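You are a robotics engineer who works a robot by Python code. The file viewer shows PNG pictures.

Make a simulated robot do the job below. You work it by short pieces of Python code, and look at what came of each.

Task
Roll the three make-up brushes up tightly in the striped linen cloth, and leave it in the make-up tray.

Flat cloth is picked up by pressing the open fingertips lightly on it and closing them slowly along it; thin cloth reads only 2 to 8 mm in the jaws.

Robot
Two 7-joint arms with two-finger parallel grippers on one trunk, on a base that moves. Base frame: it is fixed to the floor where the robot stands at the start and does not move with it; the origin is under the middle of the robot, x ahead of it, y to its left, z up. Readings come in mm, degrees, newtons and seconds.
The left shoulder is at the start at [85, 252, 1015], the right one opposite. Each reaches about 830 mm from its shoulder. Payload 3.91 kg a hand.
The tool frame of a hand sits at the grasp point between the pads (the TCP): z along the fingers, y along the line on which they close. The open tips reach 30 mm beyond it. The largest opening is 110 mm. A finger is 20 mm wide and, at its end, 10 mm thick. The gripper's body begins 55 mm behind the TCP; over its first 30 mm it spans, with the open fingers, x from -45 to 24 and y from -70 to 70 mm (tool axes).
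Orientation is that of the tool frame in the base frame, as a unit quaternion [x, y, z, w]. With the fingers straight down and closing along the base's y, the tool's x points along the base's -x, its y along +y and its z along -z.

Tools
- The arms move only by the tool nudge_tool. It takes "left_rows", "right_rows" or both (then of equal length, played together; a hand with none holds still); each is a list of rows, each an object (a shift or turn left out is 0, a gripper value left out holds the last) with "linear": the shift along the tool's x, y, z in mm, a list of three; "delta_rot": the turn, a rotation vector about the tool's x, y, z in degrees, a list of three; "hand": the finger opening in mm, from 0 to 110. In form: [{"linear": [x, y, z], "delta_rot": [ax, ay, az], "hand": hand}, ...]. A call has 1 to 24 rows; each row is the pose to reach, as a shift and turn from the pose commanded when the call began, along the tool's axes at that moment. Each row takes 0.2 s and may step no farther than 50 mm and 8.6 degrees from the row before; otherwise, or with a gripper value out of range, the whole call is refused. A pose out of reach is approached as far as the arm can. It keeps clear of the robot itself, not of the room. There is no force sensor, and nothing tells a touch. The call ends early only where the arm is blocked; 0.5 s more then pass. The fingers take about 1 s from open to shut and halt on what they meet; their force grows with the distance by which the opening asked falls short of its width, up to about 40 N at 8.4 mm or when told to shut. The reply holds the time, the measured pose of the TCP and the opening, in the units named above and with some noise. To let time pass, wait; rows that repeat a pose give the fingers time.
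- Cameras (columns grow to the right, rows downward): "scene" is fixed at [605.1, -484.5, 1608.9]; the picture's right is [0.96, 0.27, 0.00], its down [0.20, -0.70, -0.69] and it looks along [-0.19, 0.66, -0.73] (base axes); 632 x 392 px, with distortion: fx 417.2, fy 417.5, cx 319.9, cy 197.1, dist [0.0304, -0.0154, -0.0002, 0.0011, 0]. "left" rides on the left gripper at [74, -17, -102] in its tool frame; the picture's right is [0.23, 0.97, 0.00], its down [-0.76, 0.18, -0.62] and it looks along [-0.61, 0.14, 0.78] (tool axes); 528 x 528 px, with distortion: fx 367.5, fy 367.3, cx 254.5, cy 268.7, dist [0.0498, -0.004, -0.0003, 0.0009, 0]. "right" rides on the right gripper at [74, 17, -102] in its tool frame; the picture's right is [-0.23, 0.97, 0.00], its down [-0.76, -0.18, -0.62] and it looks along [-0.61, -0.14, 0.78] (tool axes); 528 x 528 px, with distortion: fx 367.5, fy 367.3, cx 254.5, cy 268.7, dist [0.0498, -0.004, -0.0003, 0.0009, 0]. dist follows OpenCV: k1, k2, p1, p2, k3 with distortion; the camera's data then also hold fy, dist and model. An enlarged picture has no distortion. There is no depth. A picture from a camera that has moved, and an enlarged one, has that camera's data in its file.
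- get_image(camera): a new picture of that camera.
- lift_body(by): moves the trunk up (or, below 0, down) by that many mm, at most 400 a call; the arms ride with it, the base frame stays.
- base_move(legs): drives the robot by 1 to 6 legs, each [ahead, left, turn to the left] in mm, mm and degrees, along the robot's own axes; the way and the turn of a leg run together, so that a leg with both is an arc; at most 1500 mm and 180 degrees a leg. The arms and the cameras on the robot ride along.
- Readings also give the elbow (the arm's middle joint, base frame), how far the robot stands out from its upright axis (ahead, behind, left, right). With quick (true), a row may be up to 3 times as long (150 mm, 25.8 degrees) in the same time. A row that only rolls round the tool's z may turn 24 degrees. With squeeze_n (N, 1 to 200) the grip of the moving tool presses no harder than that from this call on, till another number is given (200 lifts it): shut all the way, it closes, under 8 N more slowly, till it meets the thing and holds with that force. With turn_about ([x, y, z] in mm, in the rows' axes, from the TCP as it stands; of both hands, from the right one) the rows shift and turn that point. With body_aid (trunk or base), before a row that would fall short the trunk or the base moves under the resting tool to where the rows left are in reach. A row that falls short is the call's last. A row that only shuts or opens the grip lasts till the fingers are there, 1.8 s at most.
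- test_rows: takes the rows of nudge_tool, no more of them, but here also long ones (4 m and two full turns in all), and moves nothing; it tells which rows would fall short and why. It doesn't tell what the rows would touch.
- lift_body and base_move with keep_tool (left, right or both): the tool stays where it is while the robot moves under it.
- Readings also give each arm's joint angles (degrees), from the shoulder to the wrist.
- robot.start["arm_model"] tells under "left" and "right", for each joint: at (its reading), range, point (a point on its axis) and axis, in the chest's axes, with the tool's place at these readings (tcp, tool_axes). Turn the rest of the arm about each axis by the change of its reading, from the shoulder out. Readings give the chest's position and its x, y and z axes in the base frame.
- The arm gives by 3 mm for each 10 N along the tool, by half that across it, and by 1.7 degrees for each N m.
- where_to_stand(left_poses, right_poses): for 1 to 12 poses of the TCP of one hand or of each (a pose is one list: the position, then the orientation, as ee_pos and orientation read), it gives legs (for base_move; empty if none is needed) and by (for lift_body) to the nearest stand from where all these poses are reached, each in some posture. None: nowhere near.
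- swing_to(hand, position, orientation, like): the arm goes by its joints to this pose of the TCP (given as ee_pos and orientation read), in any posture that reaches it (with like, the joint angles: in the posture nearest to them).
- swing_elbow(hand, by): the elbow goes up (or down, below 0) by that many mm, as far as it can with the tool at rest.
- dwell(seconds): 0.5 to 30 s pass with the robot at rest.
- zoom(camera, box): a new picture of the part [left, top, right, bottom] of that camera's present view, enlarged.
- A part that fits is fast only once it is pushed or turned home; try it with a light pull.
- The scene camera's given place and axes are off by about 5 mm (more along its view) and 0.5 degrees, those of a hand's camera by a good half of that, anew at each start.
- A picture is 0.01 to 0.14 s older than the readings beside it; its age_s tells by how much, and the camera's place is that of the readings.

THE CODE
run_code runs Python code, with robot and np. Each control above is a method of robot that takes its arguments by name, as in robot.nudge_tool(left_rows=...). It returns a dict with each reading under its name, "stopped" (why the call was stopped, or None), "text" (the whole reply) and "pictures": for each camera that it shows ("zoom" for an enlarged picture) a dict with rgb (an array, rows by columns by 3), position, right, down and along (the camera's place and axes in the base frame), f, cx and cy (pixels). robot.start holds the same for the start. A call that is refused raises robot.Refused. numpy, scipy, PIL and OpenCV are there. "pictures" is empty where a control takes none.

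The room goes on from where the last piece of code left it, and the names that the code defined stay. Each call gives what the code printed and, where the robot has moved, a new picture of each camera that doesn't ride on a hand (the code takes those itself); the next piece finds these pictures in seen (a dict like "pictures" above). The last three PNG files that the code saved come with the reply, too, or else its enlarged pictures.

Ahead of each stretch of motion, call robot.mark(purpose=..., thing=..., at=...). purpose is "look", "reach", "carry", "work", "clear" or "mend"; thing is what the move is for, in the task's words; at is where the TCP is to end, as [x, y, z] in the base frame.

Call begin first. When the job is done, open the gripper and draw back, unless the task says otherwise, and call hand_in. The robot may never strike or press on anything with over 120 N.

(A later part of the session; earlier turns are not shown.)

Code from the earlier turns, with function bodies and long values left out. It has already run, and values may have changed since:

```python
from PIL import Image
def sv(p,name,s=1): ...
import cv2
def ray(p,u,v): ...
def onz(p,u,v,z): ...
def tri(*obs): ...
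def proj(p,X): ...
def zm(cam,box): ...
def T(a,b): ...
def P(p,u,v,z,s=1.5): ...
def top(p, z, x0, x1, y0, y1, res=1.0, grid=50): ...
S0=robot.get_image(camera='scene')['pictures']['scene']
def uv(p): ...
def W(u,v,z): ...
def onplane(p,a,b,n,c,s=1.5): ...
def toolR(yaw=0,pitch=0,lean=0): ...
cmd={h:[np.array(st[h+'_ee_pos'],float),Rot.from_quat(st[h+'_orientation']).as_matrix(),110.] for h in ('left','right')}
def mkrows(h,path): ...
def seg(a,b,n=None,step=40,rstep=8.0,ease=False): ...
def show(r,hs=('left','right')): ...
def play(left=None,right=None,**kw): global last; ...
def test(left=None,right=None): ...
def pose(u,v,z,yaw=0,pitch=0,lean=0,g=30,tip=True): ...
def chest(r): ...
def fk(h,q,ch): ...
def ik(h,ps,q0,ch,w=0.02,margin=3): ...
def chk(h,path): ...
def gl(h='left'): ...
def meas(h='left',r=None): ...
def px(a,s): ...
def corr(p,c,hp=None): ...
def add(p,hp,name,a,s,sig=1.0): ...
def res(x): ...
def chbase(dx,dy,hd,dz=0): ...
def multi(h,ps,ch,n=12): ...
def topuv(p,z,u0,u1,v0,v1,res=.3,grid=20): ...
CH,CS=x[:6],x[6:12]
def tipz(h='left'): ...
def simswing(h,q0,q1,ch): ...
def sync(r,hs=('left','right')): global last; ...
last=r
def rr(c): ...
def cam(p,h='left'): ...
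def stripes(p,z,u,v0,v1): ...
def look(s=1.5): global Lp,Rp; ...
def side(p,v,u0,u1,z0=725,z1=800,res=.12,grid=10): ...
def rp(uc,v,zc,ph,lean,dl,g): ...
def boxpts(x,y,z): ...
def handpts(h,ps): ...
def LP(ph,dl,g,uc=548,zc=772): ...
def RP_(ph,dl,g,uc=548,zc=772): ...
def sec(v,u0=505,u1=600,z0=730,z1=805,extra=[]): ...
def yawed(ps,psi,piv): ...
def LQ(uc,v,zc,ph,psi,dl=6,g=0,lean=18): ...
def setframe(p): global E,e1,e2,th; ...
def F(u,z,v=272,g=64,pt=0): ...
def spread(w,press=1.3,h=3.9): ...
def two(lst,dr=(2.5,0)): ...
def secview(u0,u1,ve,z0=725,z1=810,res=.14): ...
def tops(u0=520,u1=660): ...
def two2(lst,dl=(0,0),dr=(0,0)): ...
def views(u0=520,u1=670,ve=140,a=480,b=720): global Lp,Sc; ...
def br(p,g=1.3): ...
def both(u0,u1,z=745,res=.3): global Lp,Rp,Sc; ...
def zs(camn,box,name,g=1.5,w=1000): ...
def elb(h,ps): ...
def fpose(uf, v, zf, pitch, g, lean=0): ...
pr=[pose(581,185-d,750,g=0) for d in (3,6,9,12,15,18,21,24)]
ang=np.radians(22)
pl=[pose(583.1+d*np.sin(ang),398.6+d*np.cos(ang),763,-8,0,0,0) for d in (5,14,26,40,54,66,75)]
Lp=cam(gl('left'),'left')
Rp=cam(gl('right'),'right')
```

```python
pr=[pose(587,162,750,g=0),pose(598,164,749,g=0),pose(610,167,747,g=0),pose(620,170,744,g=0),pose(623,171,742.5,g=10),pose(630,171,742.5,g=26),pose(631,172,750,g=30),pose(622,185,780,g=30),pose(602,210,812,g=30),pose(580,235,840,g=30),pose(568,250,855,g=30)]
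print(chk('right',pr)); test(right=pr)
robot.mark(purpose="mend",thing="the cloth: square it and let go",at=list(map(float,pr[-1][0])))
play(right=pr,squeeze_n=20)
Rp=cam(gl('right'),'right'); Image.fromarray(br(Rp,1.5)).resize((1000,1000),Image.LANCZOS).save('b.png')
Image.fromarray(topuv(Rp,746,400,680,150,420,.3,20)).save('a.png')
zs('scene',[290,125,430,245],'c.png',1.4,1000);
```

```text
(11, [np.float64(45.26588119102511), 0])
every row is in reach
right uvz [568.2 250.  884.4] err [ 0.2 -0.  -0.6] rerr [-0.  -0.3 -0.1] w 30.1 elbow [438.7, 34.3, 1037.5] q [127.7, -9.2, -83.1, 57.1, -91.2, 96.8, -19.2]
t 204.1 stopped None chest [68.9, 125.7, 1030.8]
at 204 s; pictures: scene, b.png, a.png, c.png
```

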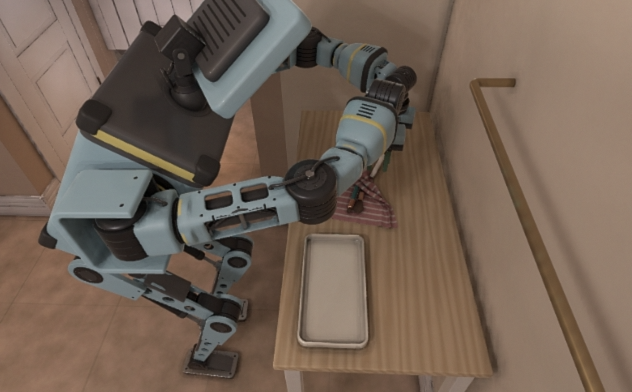

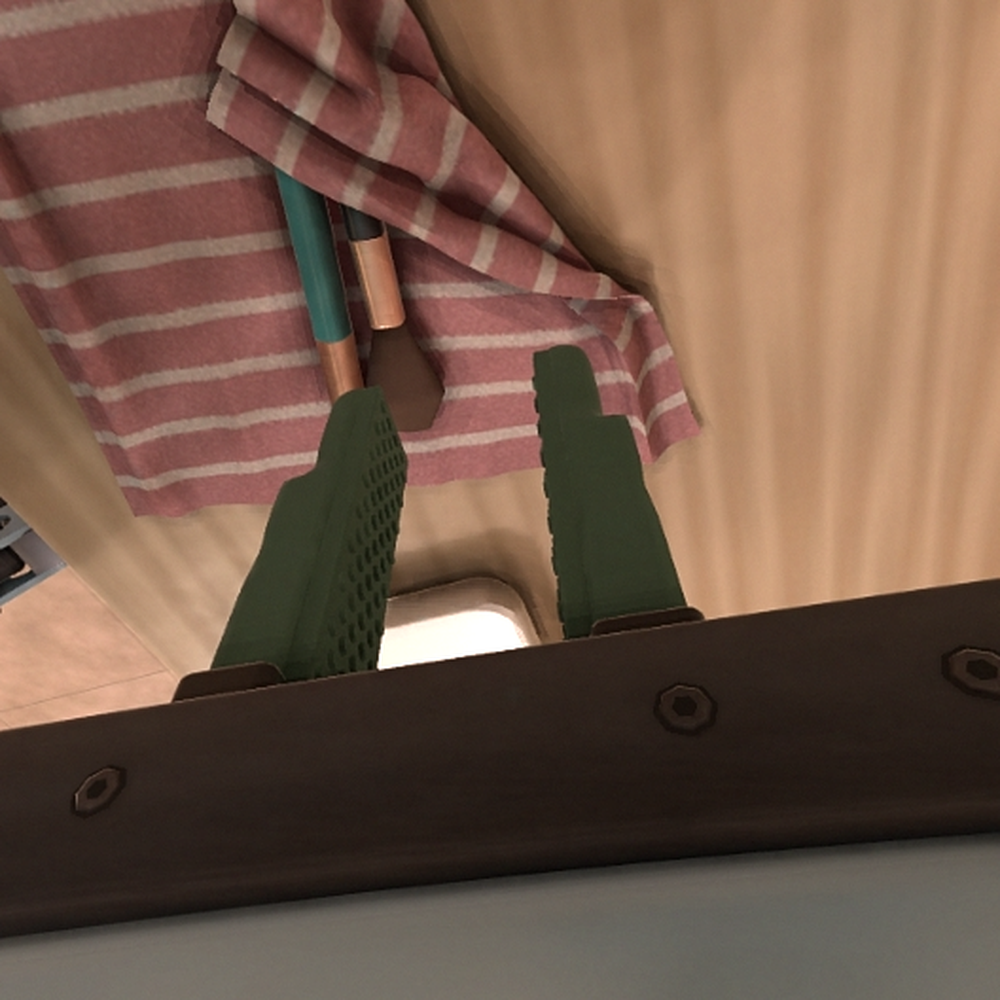

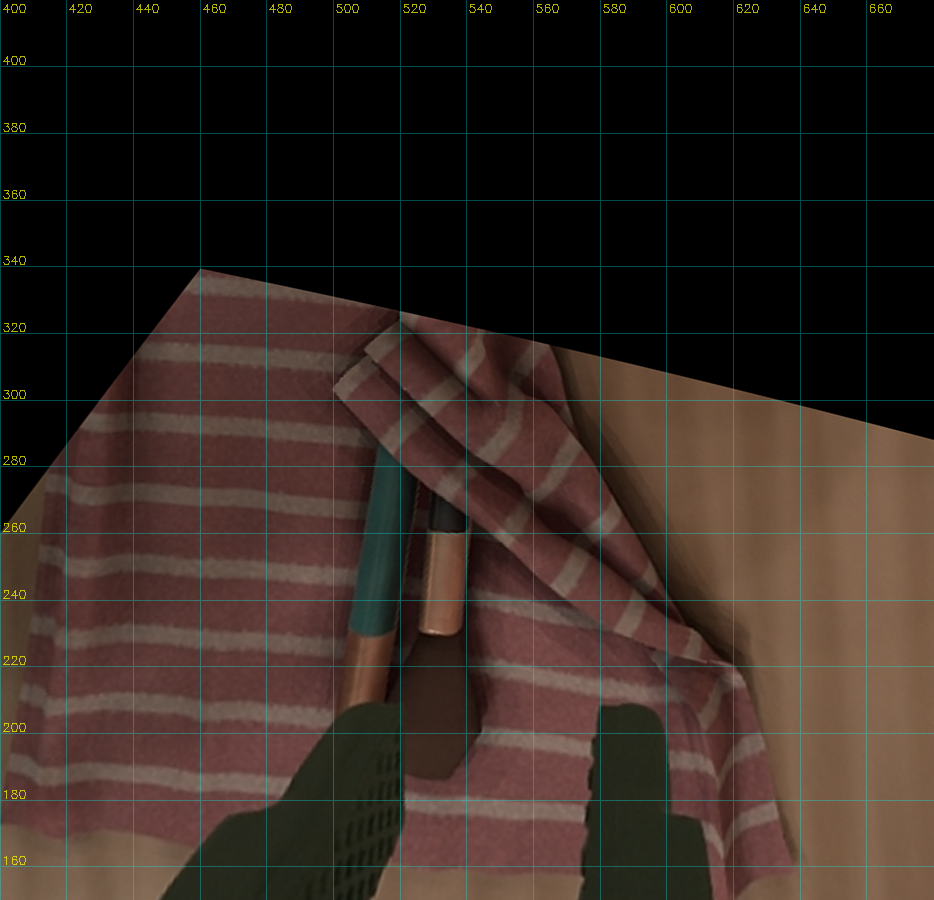

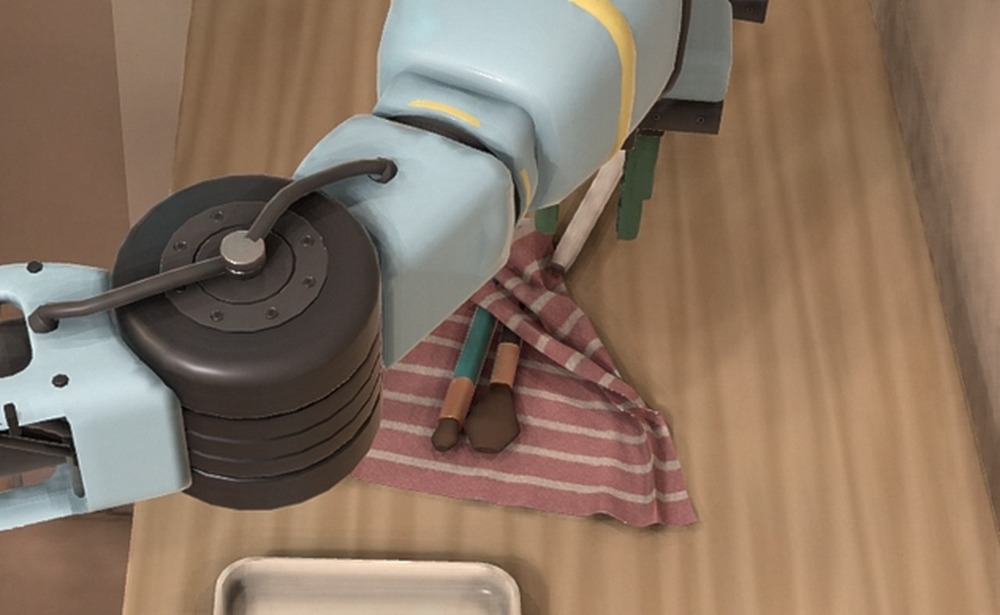

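```python
aL=list(cmd['left']); aR=list(cmd['right'])
L1_=pose(606,520,757,0,0,0,0); L2_=pose(604,545,742,6,0,0,0)
print(elb('left',L2_))
pl=seg(aL,L1_,3)+seg(L1_,L2_,3)+[pose(604,545,742,6,0,0,34)]
R1_=pose(590,120,850,g=30)
pr=seg(aR,R1_,7,ease=True)
test(left=pl,right=pr)
robot.mark(purpose="mend",thing="the white brush: lay it on the table for now",at=list(map(float,L2_[0])))
play(left=pl,right=pr,squeeze_n=20)
zs('scene',[300,105,440,245],'c.png',1.4,1000)
sv(gl('left'),'a.png',1.5)
```

```text
(array([358., 586., 996.]), array([119.,  49., -91.,  72.,  88., -84., -65.]), np.float64(0.0))
every row is in reach
left uvz [603.7 546.8 772.5] err [-0.3  1.8  0.5] rerr [ 0.2 -0.   0.2] w 34.3 elbow [210.4, 652.5, 995.8] q [120.0, 49.1, -91.9, 72.1, 88.5, -83.7, -65.2]
right uvz [592.4 120.7 880.6] err [2.4 0.7 0.6] rerr [-0.  -0.3 -0. ] w 30.1 elbow [472.2, -88.2, 1027.9] q [125.9, 12.8, -82.4, 77.9, -90.7, 97.8, -20.4]
t 206.1 stopped None chest [68.9, 125.8, 1030.3]
at 206 s; pictures: scene, c.png, a.png
```

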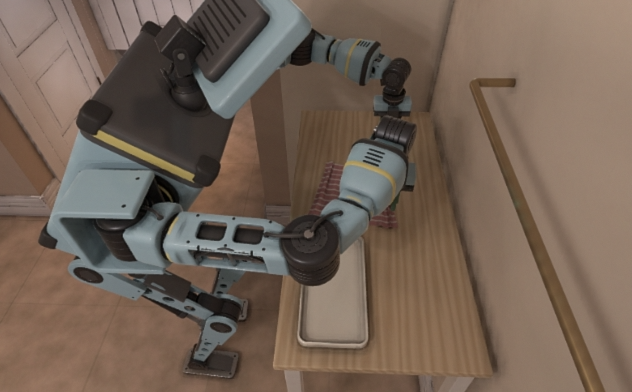

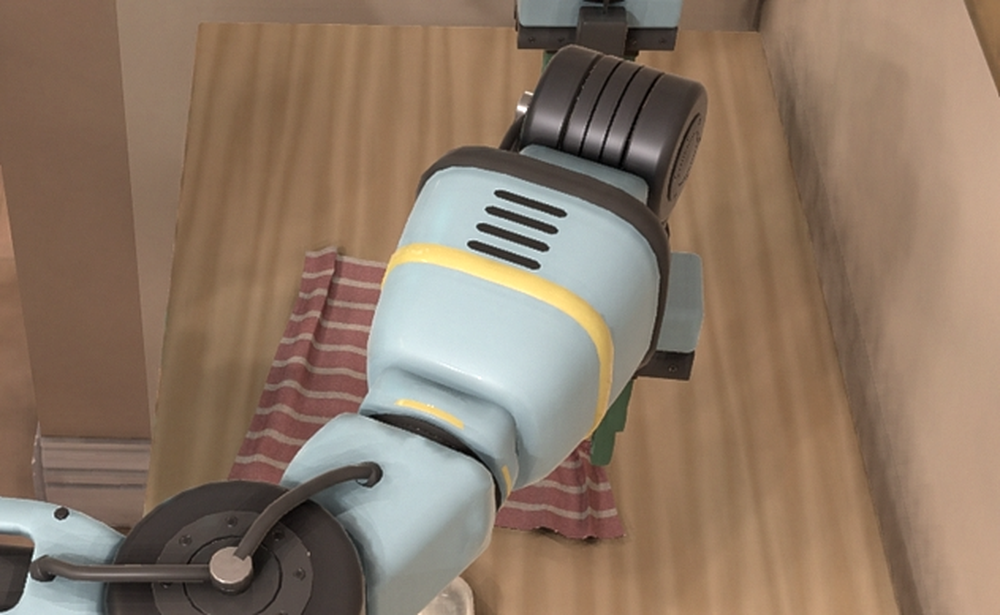

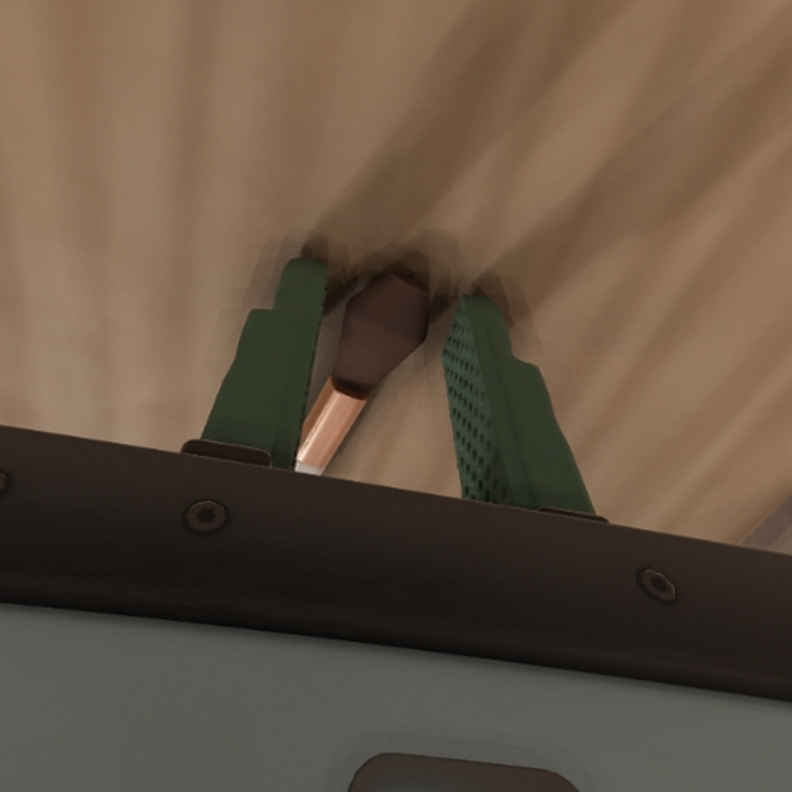

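```python
aL=list(cmd['left'])
L1_=pose(602,540,775,5,0,0,34); L2_=pose(560,430,815,0,0,0,30); L3_=pose(530,345,815,0,0,0,30)
robot.mark(purpose="mend",thing="the cloth's folded corner",at=list(map(float,L3_[0])))
play(left=seg(aL,L1_,2)+seg(L1_,L2_,4)+seg(L2_,L3_,3),squeeze_n=20)
Lp=cam(gl('left'),'left'); Image.fromarray(br(Lp,1.4)).resize((1000,1000),Image.LANCZOS).save('b.png')
Image.fromarray(topuv(Lp,750,400,680,200,440,.3,20)).save('a.png')
zs('left',[110,90,370,350],'c.png');
```

```text
left uvz [529.4 346.2 845.8] err [-0.6  1.2  0.8] rerr [ 0.2 -0.3  0.1] w 30.0 elbow [249.4, 630.7, 1023.5] q [127.0, 41.9, -89.2, 103.3, 91.7, -91.9, -32.9]
t 208.4 stopped None chest [70.5, 126.0, 1026.8]
at 208 s; pictures: scene, b.png, a.png, c.png
```

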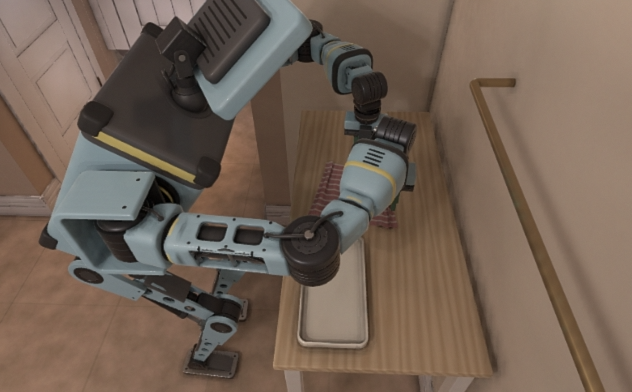

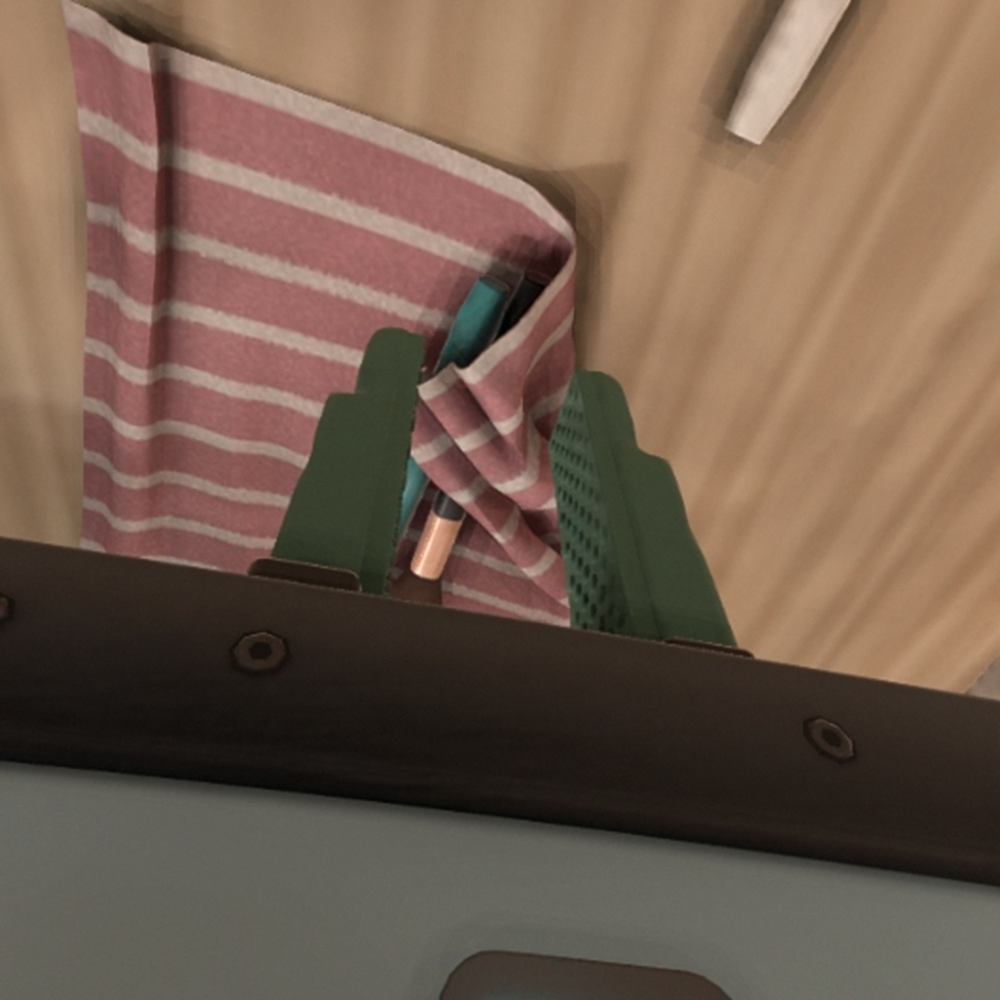

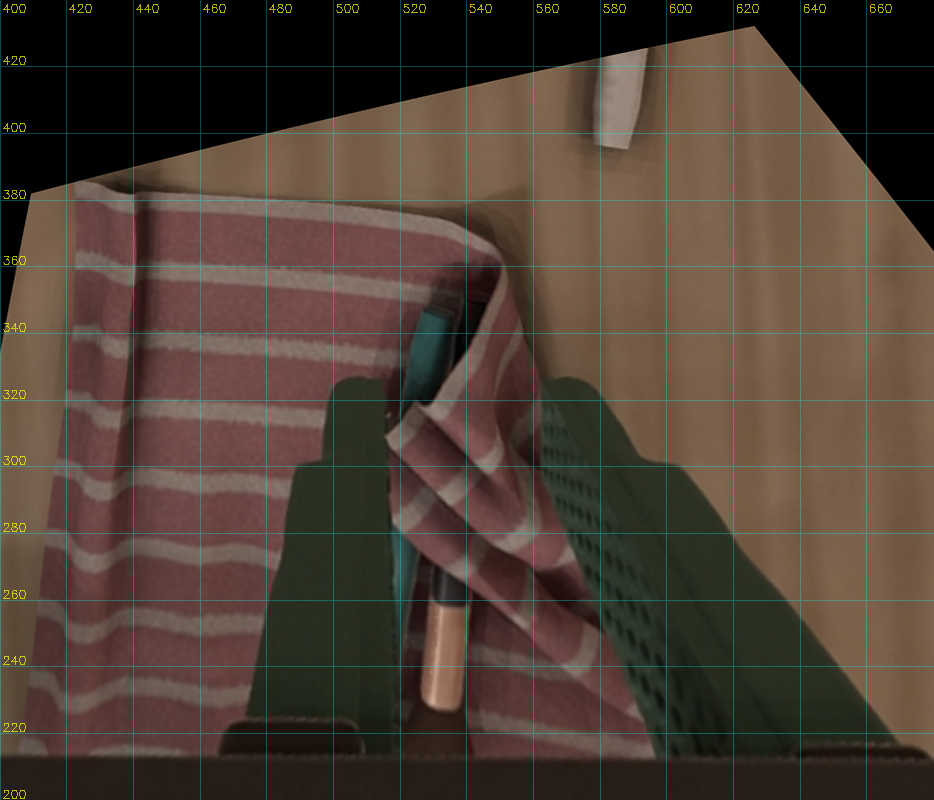

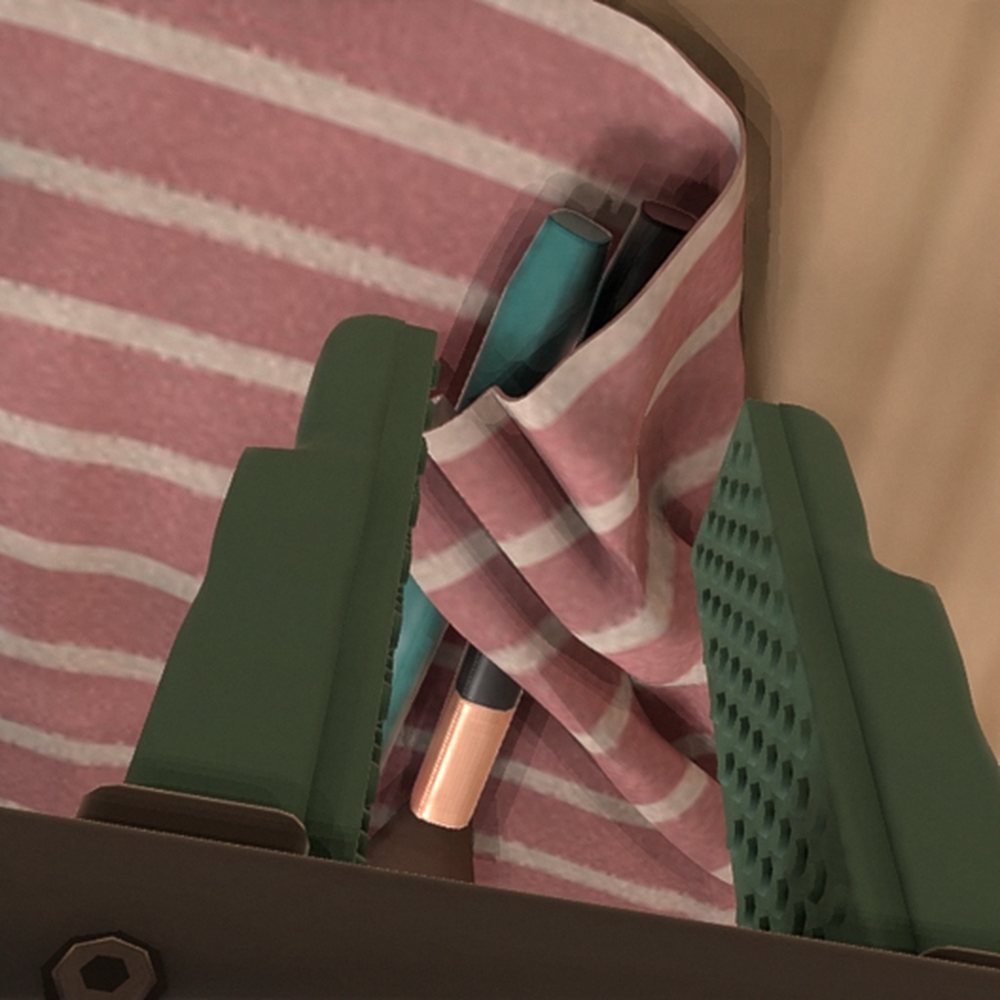

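```python
aL=list(cmd['left'])
P1=pose(513.5,299.5,785,52,-10,0,24); P2=pose(513.5,299.5,764,52,-10,0,24)
print(uv(P1[1][:,1]),uv(P1[1][:,2]),elb('left',P2))
pl=seg(aL,P1,7,ease=False)+seg(P1,P2,2)
print(chk('left',pl)); test(left=pl)
robot.mark(purpose="mend",thing="the cloth's folded corner: pinch it",at=list(map(float,pose(513.5,299.5,755.5,52,-10)[0])))
play(left=pl,squeeze_n=20)
print(tipz('left'))
Lp=cam(gl('left'),'left')
Image.fromarray(topuv(Lp,758,470,570,250,350,.1,10)).save('a.png')
zs('left',[110,70,370,330],'c.png');
```

```text
[0.6 0.8 0.1] [ 0.2 -0.  -1. ] (array([391., 546., 984.]), array([118.,  40., -88., 114.,  75., -87.,  32.]), np.float64(0.01))
(9, [np.float64(10.5), np.float64(7.555288044608969)])
every row is in reach
left uvz [507.2 301.1 791.4] err [-1.1  1.6 -2.1] rerr [ 0.2 -0.1  0.1] w 23.8 elbow [256.4, 621.7, 998.6] q [120.3, 40.0, -91.8, 114.3, 75.4, -83.9, 33.0]
t 210.7 stopped None chest [68.7, 125.3, 1031.6]
[512.4 301.2 761.9]
at 211 s; pictures: scene, a.png, c.png
```

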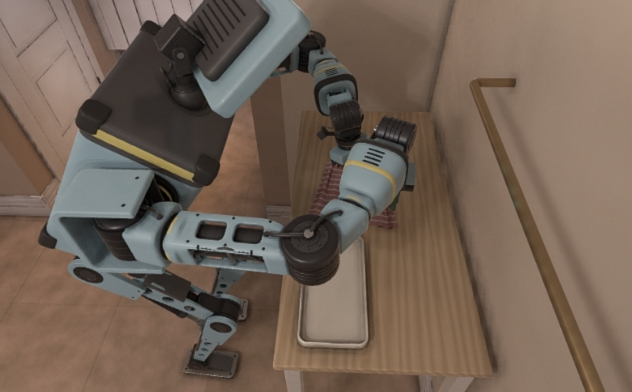

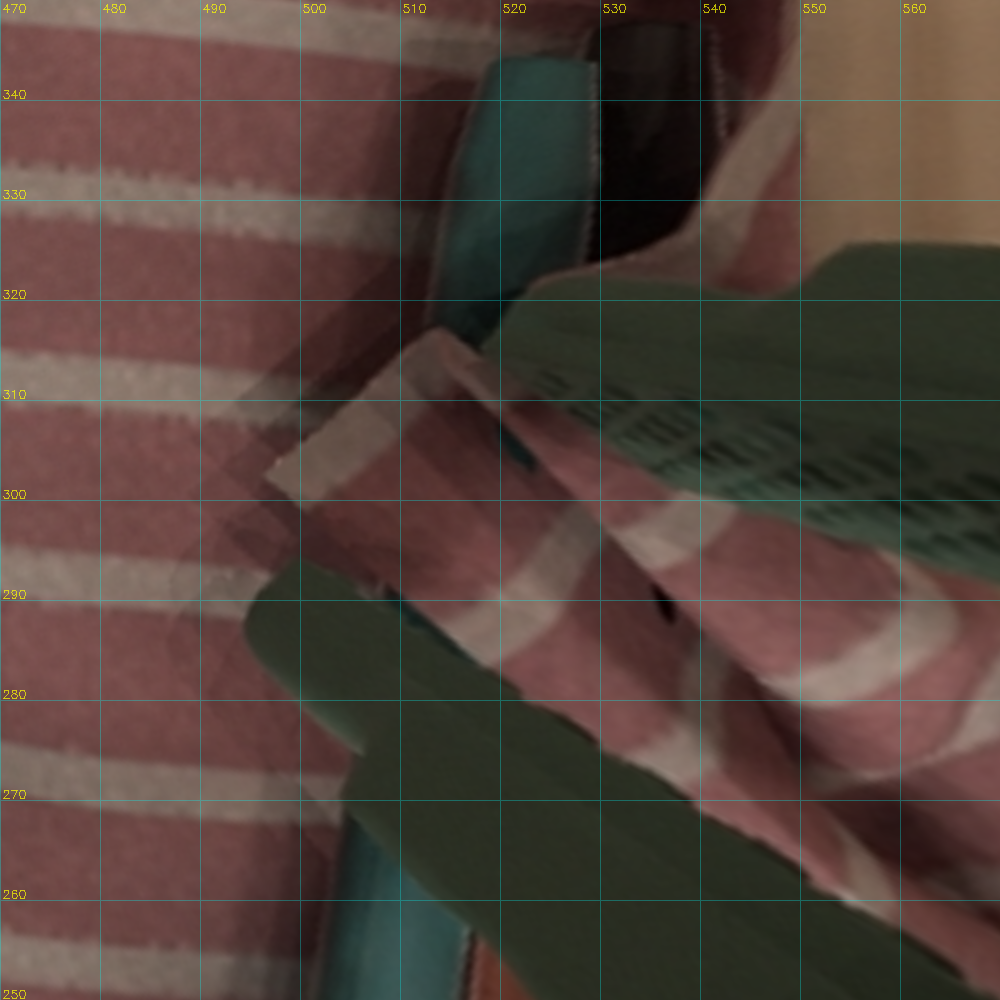

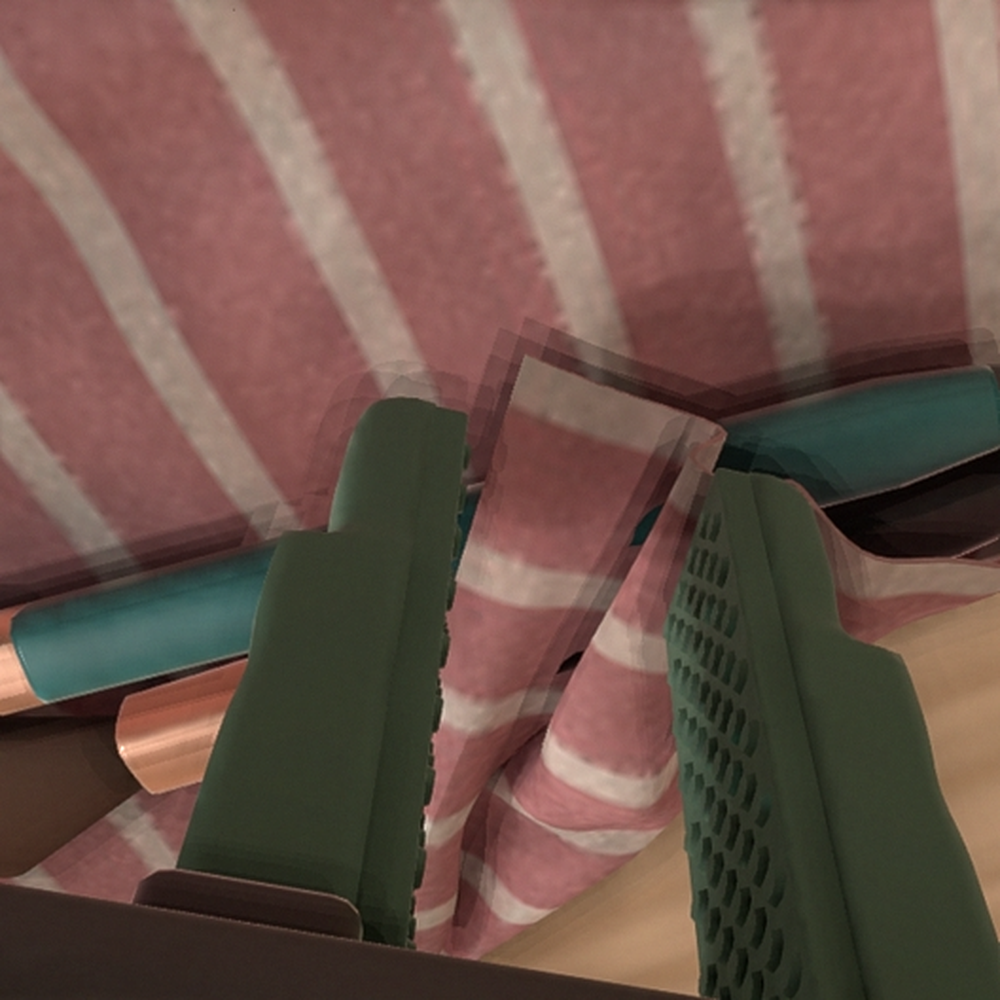

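```python
Lprev=Lp; Lzprev=cam(zm('left',[110,70,370,330]))
aL=list(cmd['left'])
def fp(uf,v,zf,yaw,pitch,g,lean=0):
    R=toolR(yaw,pitch,lean); p=W(uf,v,zf)+g/2*R[:,1]
    return [p-30*R[:,2],R,g]
print(uv(toolR(5,-35,0)[:,1]),uv(toolR(5,-35,0)[:,2]))
P1=fp(496,300,768,28,-22,20); P2=fp(490,301,753,5,-35,18)
print(elb('left',P2))
pl=seg(aL,P1,4)+seg(P1,P2,4)
print(chk('left',pl)); test(left=pl)
```

```text
[0.8 0.1 0.6] [ 0.6 -0.  -0.8]
(array([ 373.,  569., 1005.]), array([ 123.,   45., -106.,  134.,   42.,  -79.,    8.]), np.float64(0.01))
(8, [np.float64(5.254501474565476), np.float64(6.698352285633121)])
every row is in reach
at 211 s; pictures: scene, 452_zoom.png
```

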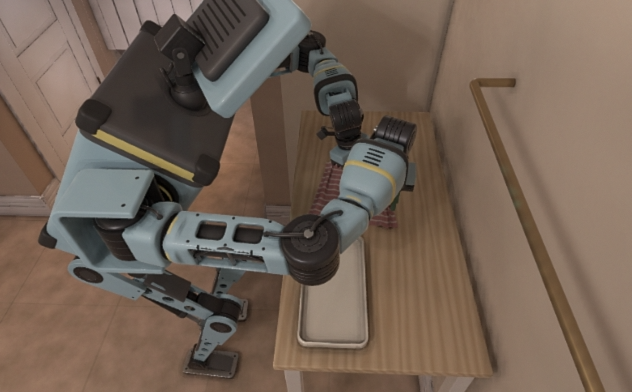

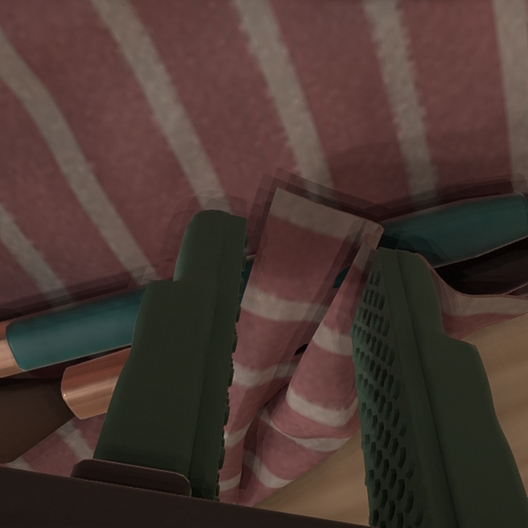

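```python
play(left=pl,squeeze_n=20)
print(tipz('left'))
Lz=cam(zm('left',[110,70,370,330])); Image.fromarray(br(Lz,1.5)).resize((1056,1056),Image.LANCZOS).save('c.png')
Image.fromarray(np.hstack([topuv(Lzprev,750,485,535,280,330,.07,5),topuv(Lz,750,485,535,280,330,.07,5)])).save('a.png')
print(uv(Lzprev['position']),uv(Lz['position']))
```

```text
left uvz [479.7 302.7 782. ] err [-0.4  0.9 -0.7] rerr [-0.1 -0.2 -0.1] w 18.8 elbow [231.1, 641.7, 998.6] q [123.0, 45.3, -104.9, 134.7, 41.6, -79.2, 8.0]
t 212.7 stopped None chest [70.6, 124.9, 1026.6]
[497.  302.7 757.5]
[424.1 328.7 881.2] [401.1 372.6 851.9]
at 213 s; pictures: scene, c.png, a.png
```

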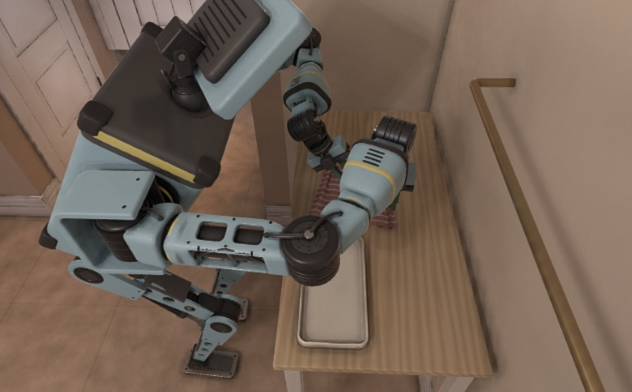

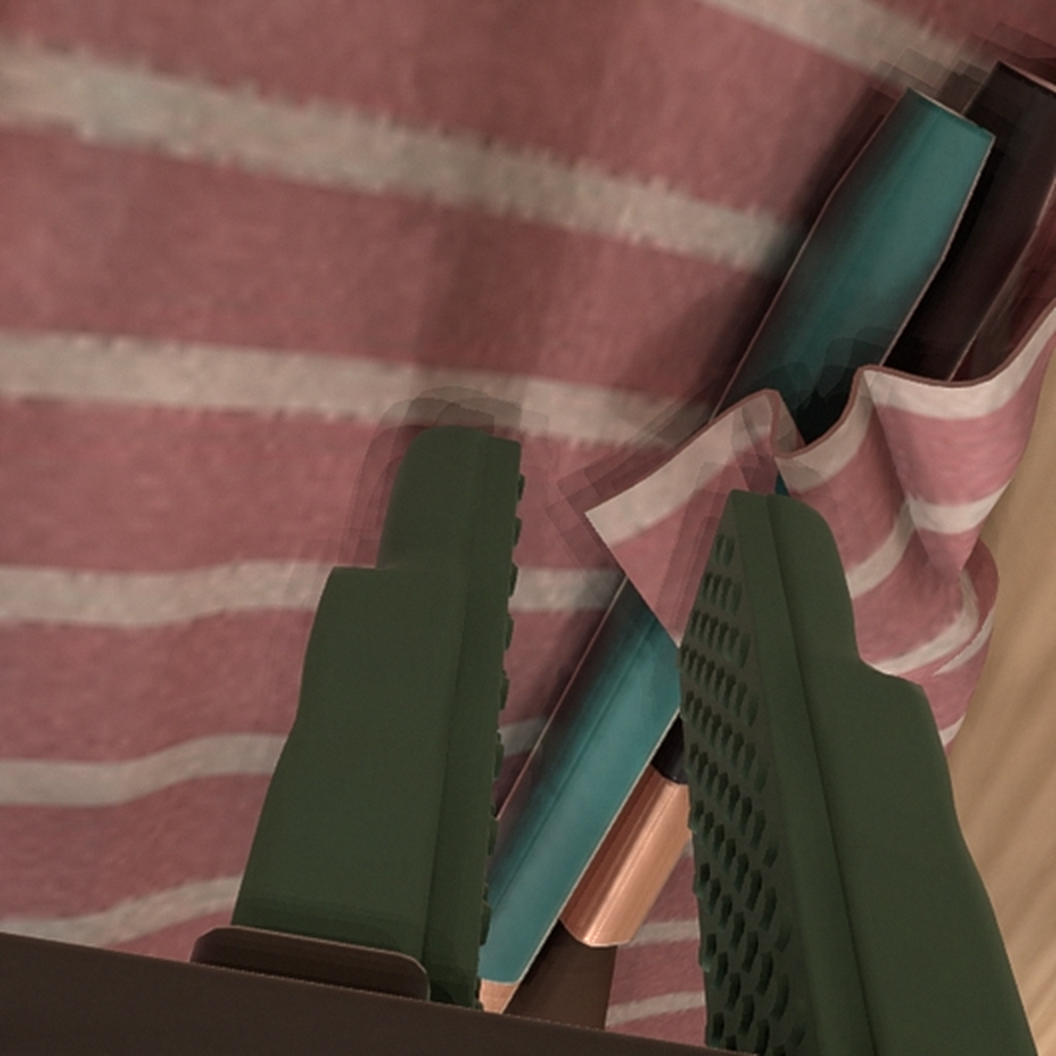

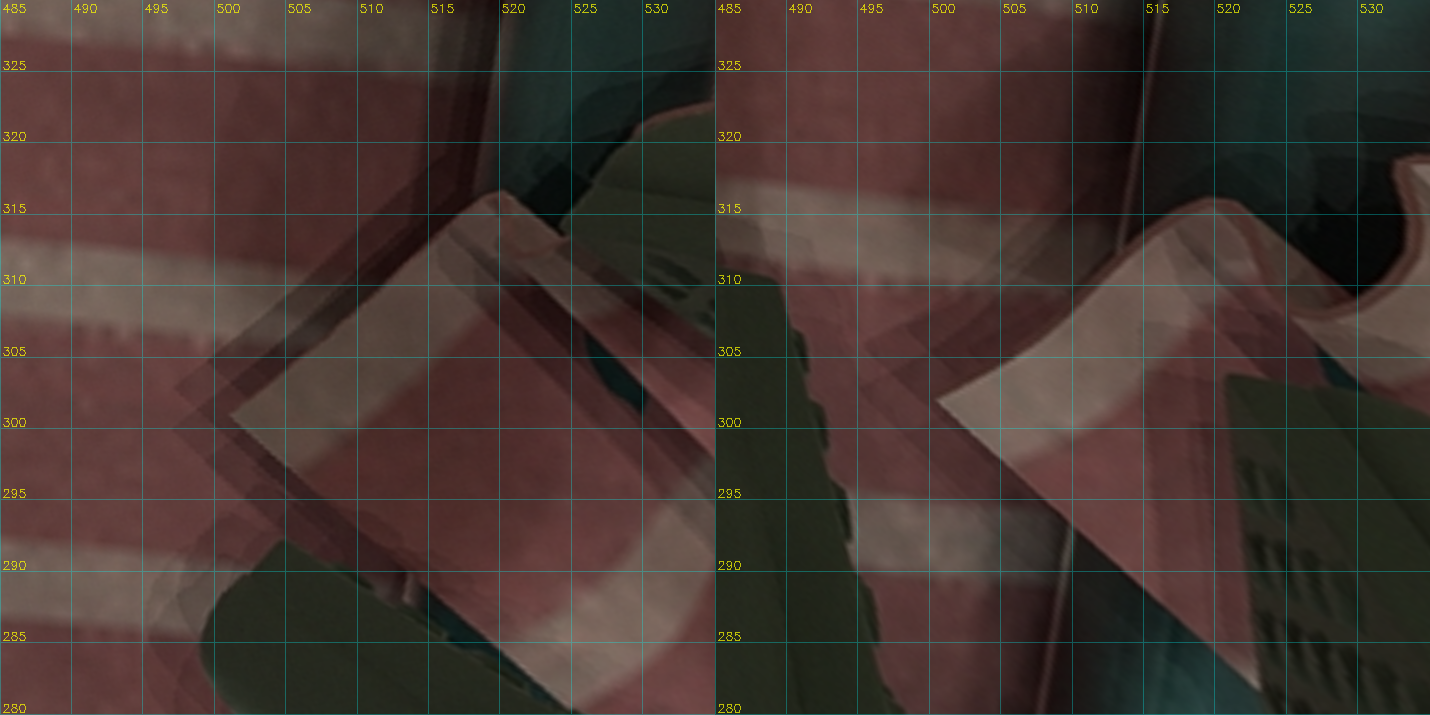

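```python
pl=[fp(492,299.5,748,5,-30,18),fp(495,299,745.8,5,-28,18),fp(501,299,745.6,5,-28,18),fp(504.5,299,746.3,5,-33,17),fp(506.5,299,747.5,5,-40,16),fp(508.5,299,748.7,5,-46,15),fp(510.3,299,749.8,5,-50,14)]
print(elb('left',pl[-1])); test(left=pl)
play(left=pl,squeeze_n=20)
Lz=cam(zm('left',[130,90,350,310])); Image.fromarray(br(Lz,1.5)).resize((1056,1056),Image.LANCZOS).save('c.png')
p,R=meas('left'); print(uv(p+30*R[:,2]-last['left_gripper_width']/2*R[:,1]))
```

```text
(array([373., 567., 973.]), array([ 118.,   45., -109.,  136.,   18.,  -83.,   15.]), np.float64(0.01))
every row is in reach
left uvz [491.2 302.2 774.1] err [-0.6  2.6 -0.3] rerr [-0.  -0.1  0. ] w 13.6 elbow [233.8, 639.6, 973.8] q [117.8, 44.6, -109.3, 136.4, 17.8, -82.4, 15.1]
t 214.7 stopped None chest [70.5, 124.8, 1026.3]
[509.8 301.6 749.7]
at 215 s; pictures: scene, c.png
```

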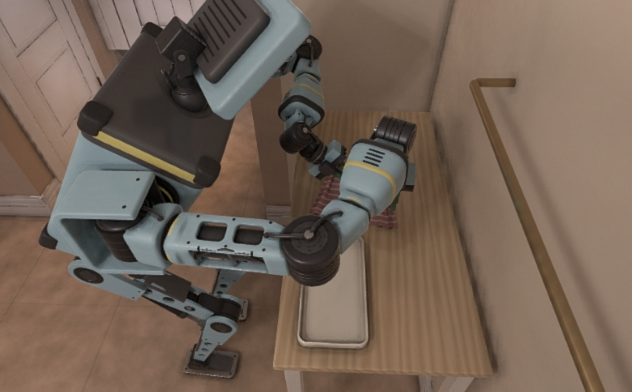

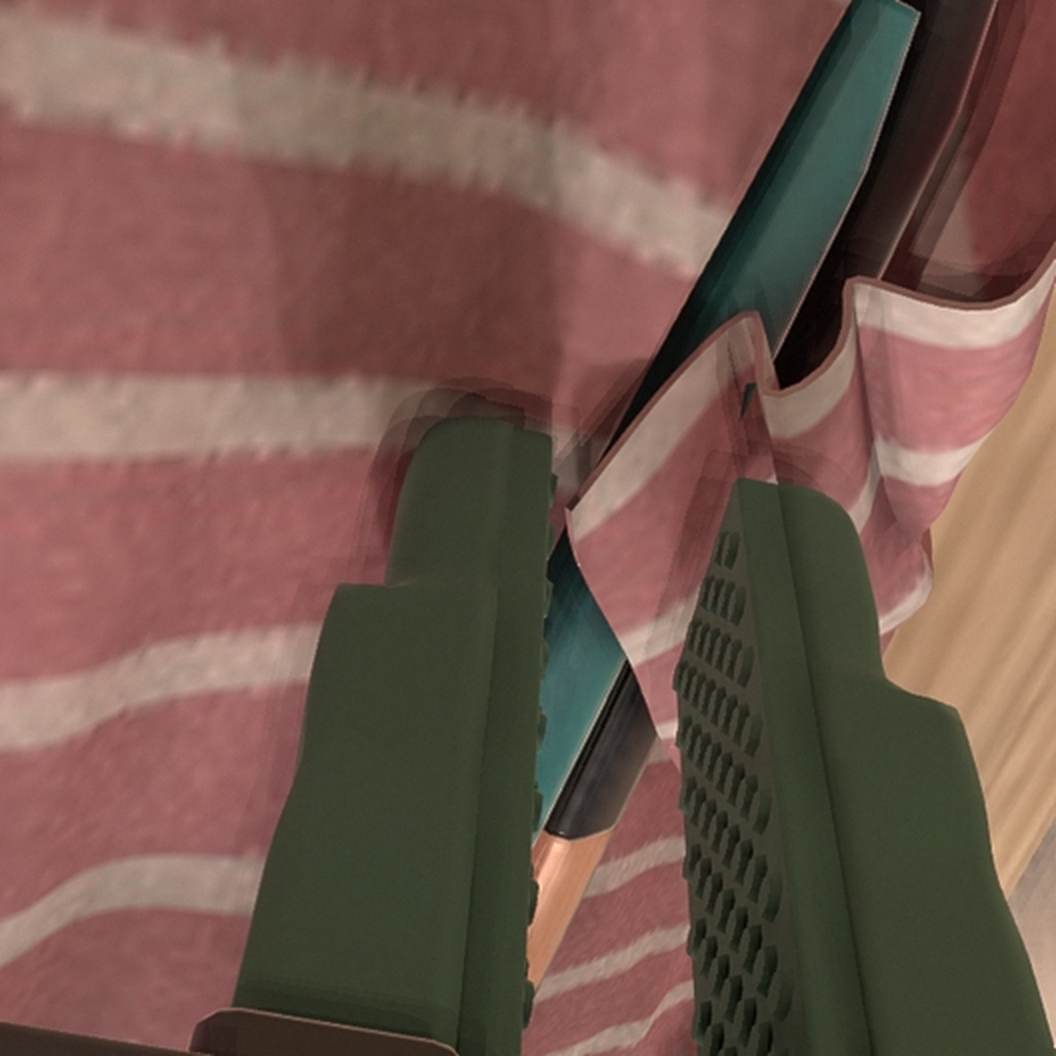

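```python
pl=[fp(511.3,299,752.5,5,-50,14),fp(512.3,299,756,5,-50,14),fp(513,299,760,5,-50,14),fp(515.3,299,758.3,5,-50,14),fp(517.3,299,756.6,5,-50,14)]
play(left=pl,squeeze_n=20)
Lz=cam(zm('left',[130,90,350,310])); Image.fromarray(br(Lz,1.5)).resize((1056,1056),Image.LANCZOS).save('c.png')
p,R=meas('left'); print(uv(p+30*R[:,2]-last['left_gripper_width']/2*R[:,1]))
```

```text
left uvz [498.8 302.4 780.6] err [-0.   2.8 -0.6] rerr [ 0.   0.1 -0. ] w 13.9 elbow [229.6, 636.5, 978.1] q [118.6, 44.5, -108.2, 135.5, 19.7, -81.7, 14.1]
t 216.0 stopped None chest [70.7, 124.9, 1026.3]
[517.3 301.7 756. ]
at 216 s; pictures: scene, c.png
```

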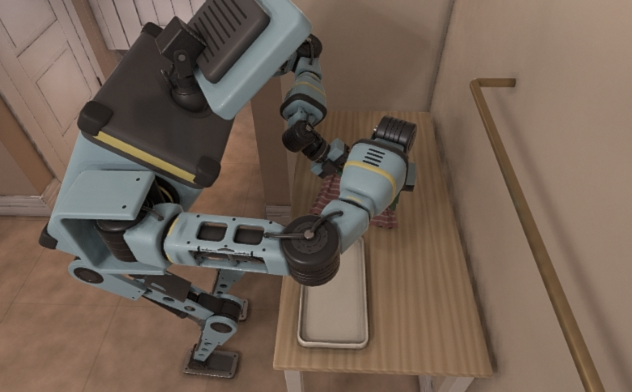

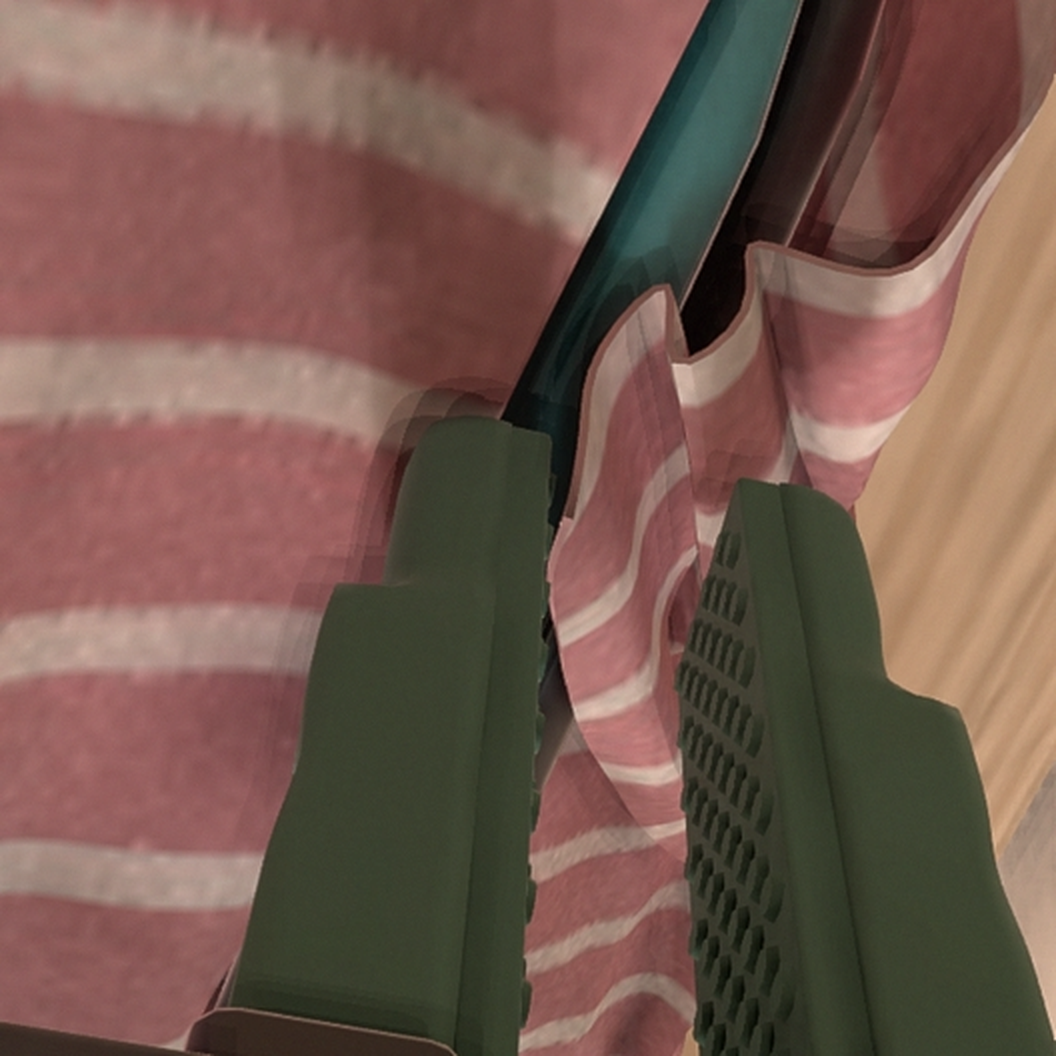

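```python
q=proj(corr(S0,CS),np.array([W(517,302,756)]));print(q)
zs('scene',[330,155,385,205],'c.png',1.4,1000);
```

```text
[[356.  181.2]]
at 216 s; pictures: c.png
```

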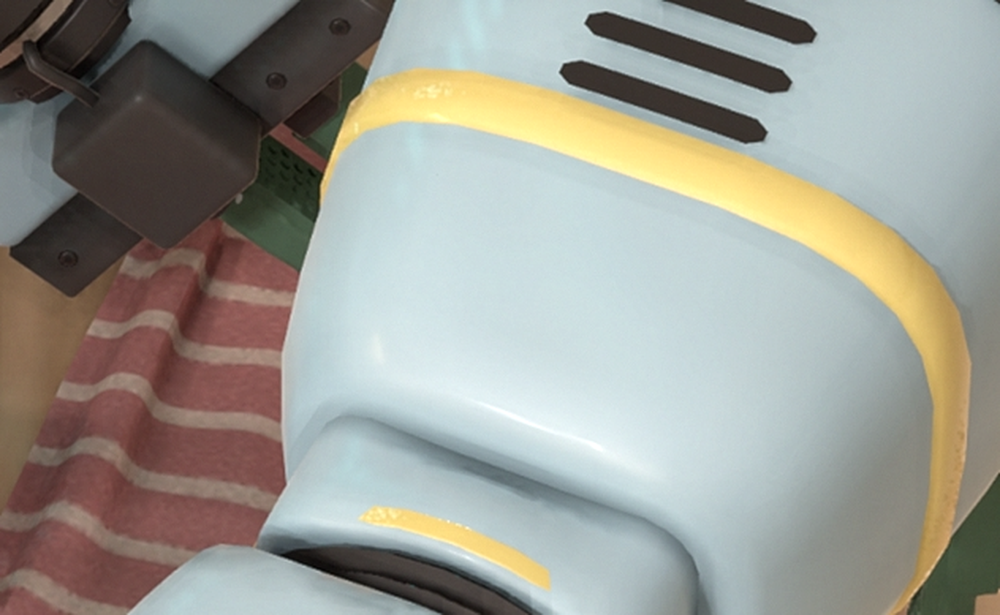

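```python
pl=[fp(517.8,299,756.4,5,-50,7),fp(518,299,756.4,5,-50,0),fp(518,299,756.4,5,-50,0),fp(519,301,762,5,-48,0),fp(521,304,770,4,-44,0)]
play(left=pl,squeeze_n=30)
Lz=cam(zm('left',[130,90,350,310])); Image.fromarray(br(Lz,1.5)).resize((1056,1056),Image.LANCZOS).save('c.png')
```

```text
left uvz [499.2 305.8 790.9] err [-1.   1.8 -0.7] rerr [-0.1 -0.2  0.2] w 1.4 elbow [227.0, 644.2, 994.6] q [121.9, 45.5, -106.6, 134.7, 30.2, -79.3, 10.0]
t 217.4 stopped None chest [69.4, 125.8, 1028.8]
at 218 s; pictures: scene, c.png
```

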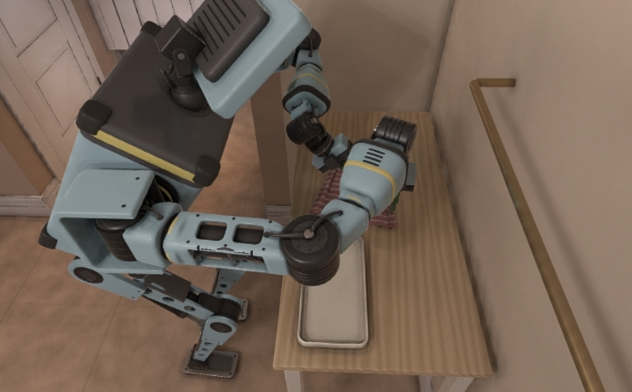

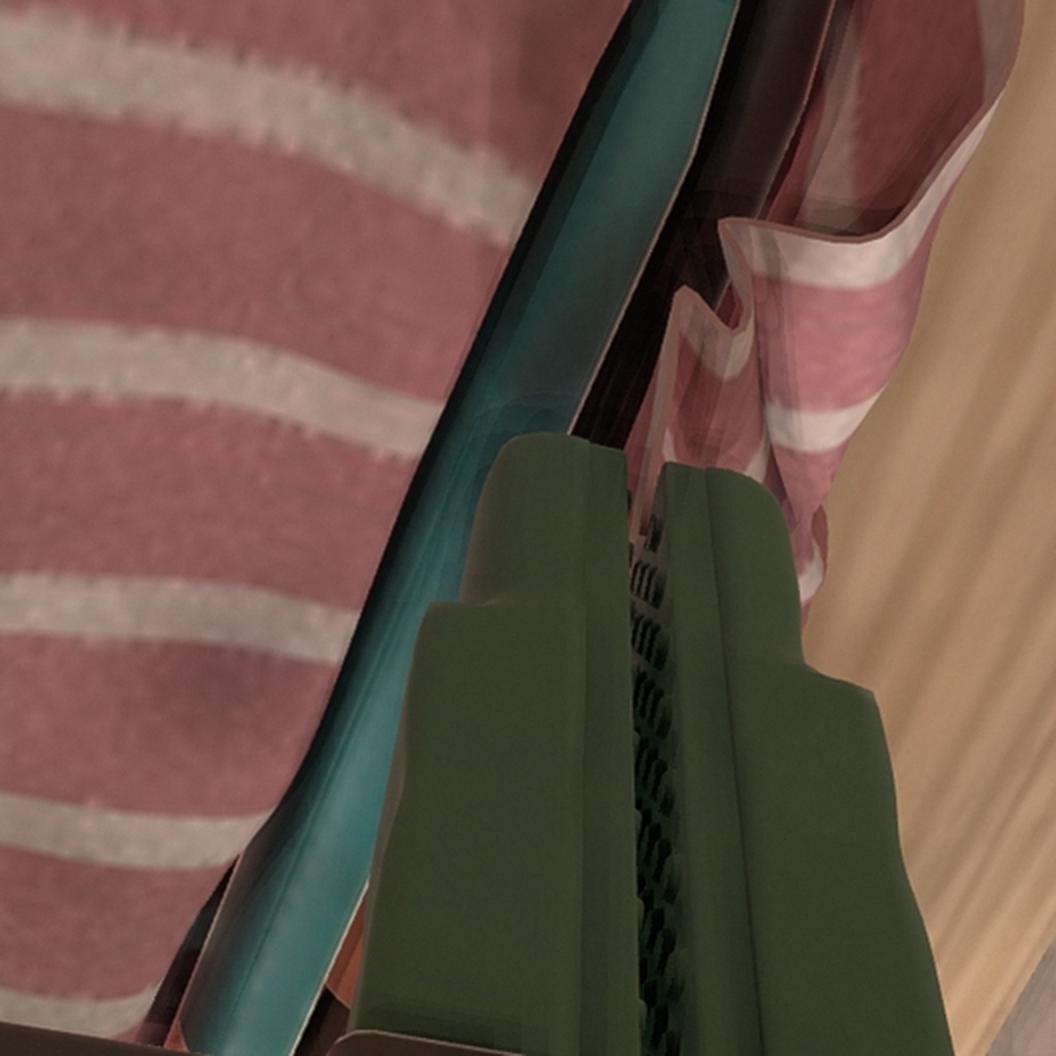

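```python
pts=[(526,311,785,-37),(536,322,801,-29),(550,334,816,-21),(568,345,824,-13),(590,354,822,-5),(613,360,810,3),(636,364,793,10),(655,366,776,17),(668,366,765,23)]
pl=[pose(u,v,z,0,p,0,0) for u,v,z,p in pts]
print(chk('left',pl),elb('left',pl[-1])); test(left=pl)
robot.mark(purpose="mend",thing="the cloth's folded corner: unfold it",at=list(map(float,pl[-1][0])))
play(left=pl,squeeze_n=30)
Lp=cam(gl('left'),'left'); Image.fromarray(br(Lp,1.4)).resize((1000,1000),Image.LANCZOS).save('b.png')
Image.fromarray(topuv(Lp,745,480,720,200,440,.3,20)).save('a.png')
zs('scene',[300,125,440,245],'c.png',1.4,1000);
```

```text
(9, [np.float64(32.076876562220626), np.float64(8.061022997125196)]) (array([448., 329., 995.]), array([ 120.,    1.,  -84.,   11.,   85., -105.,  -84.]), np.float64(20.13))
left hand would fall short: row 9 (row 9: the arm is stretched; short by 17.0 mm and 5.0 degrees; the last pose is in reach with the trunk moved by -150.0 mm; with body_aid the robot looks for a place from which the rows are in reach)
left uvz [666.1 367.4 800.9] err [-13.6   1.4   8.3] rerr [ 0.2 -4.6 -0. ] w 1.3 elbow [361.8, 425.9, 998.6] q [122.9, 1.4, -102.7, 12.4, 103.9, -103.7, -83.5]
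t 225.0 stopped None chest [70.5, 125.1, 1027.2]
at 225 s; pictures: scene, b.png, a.png, c.png
```

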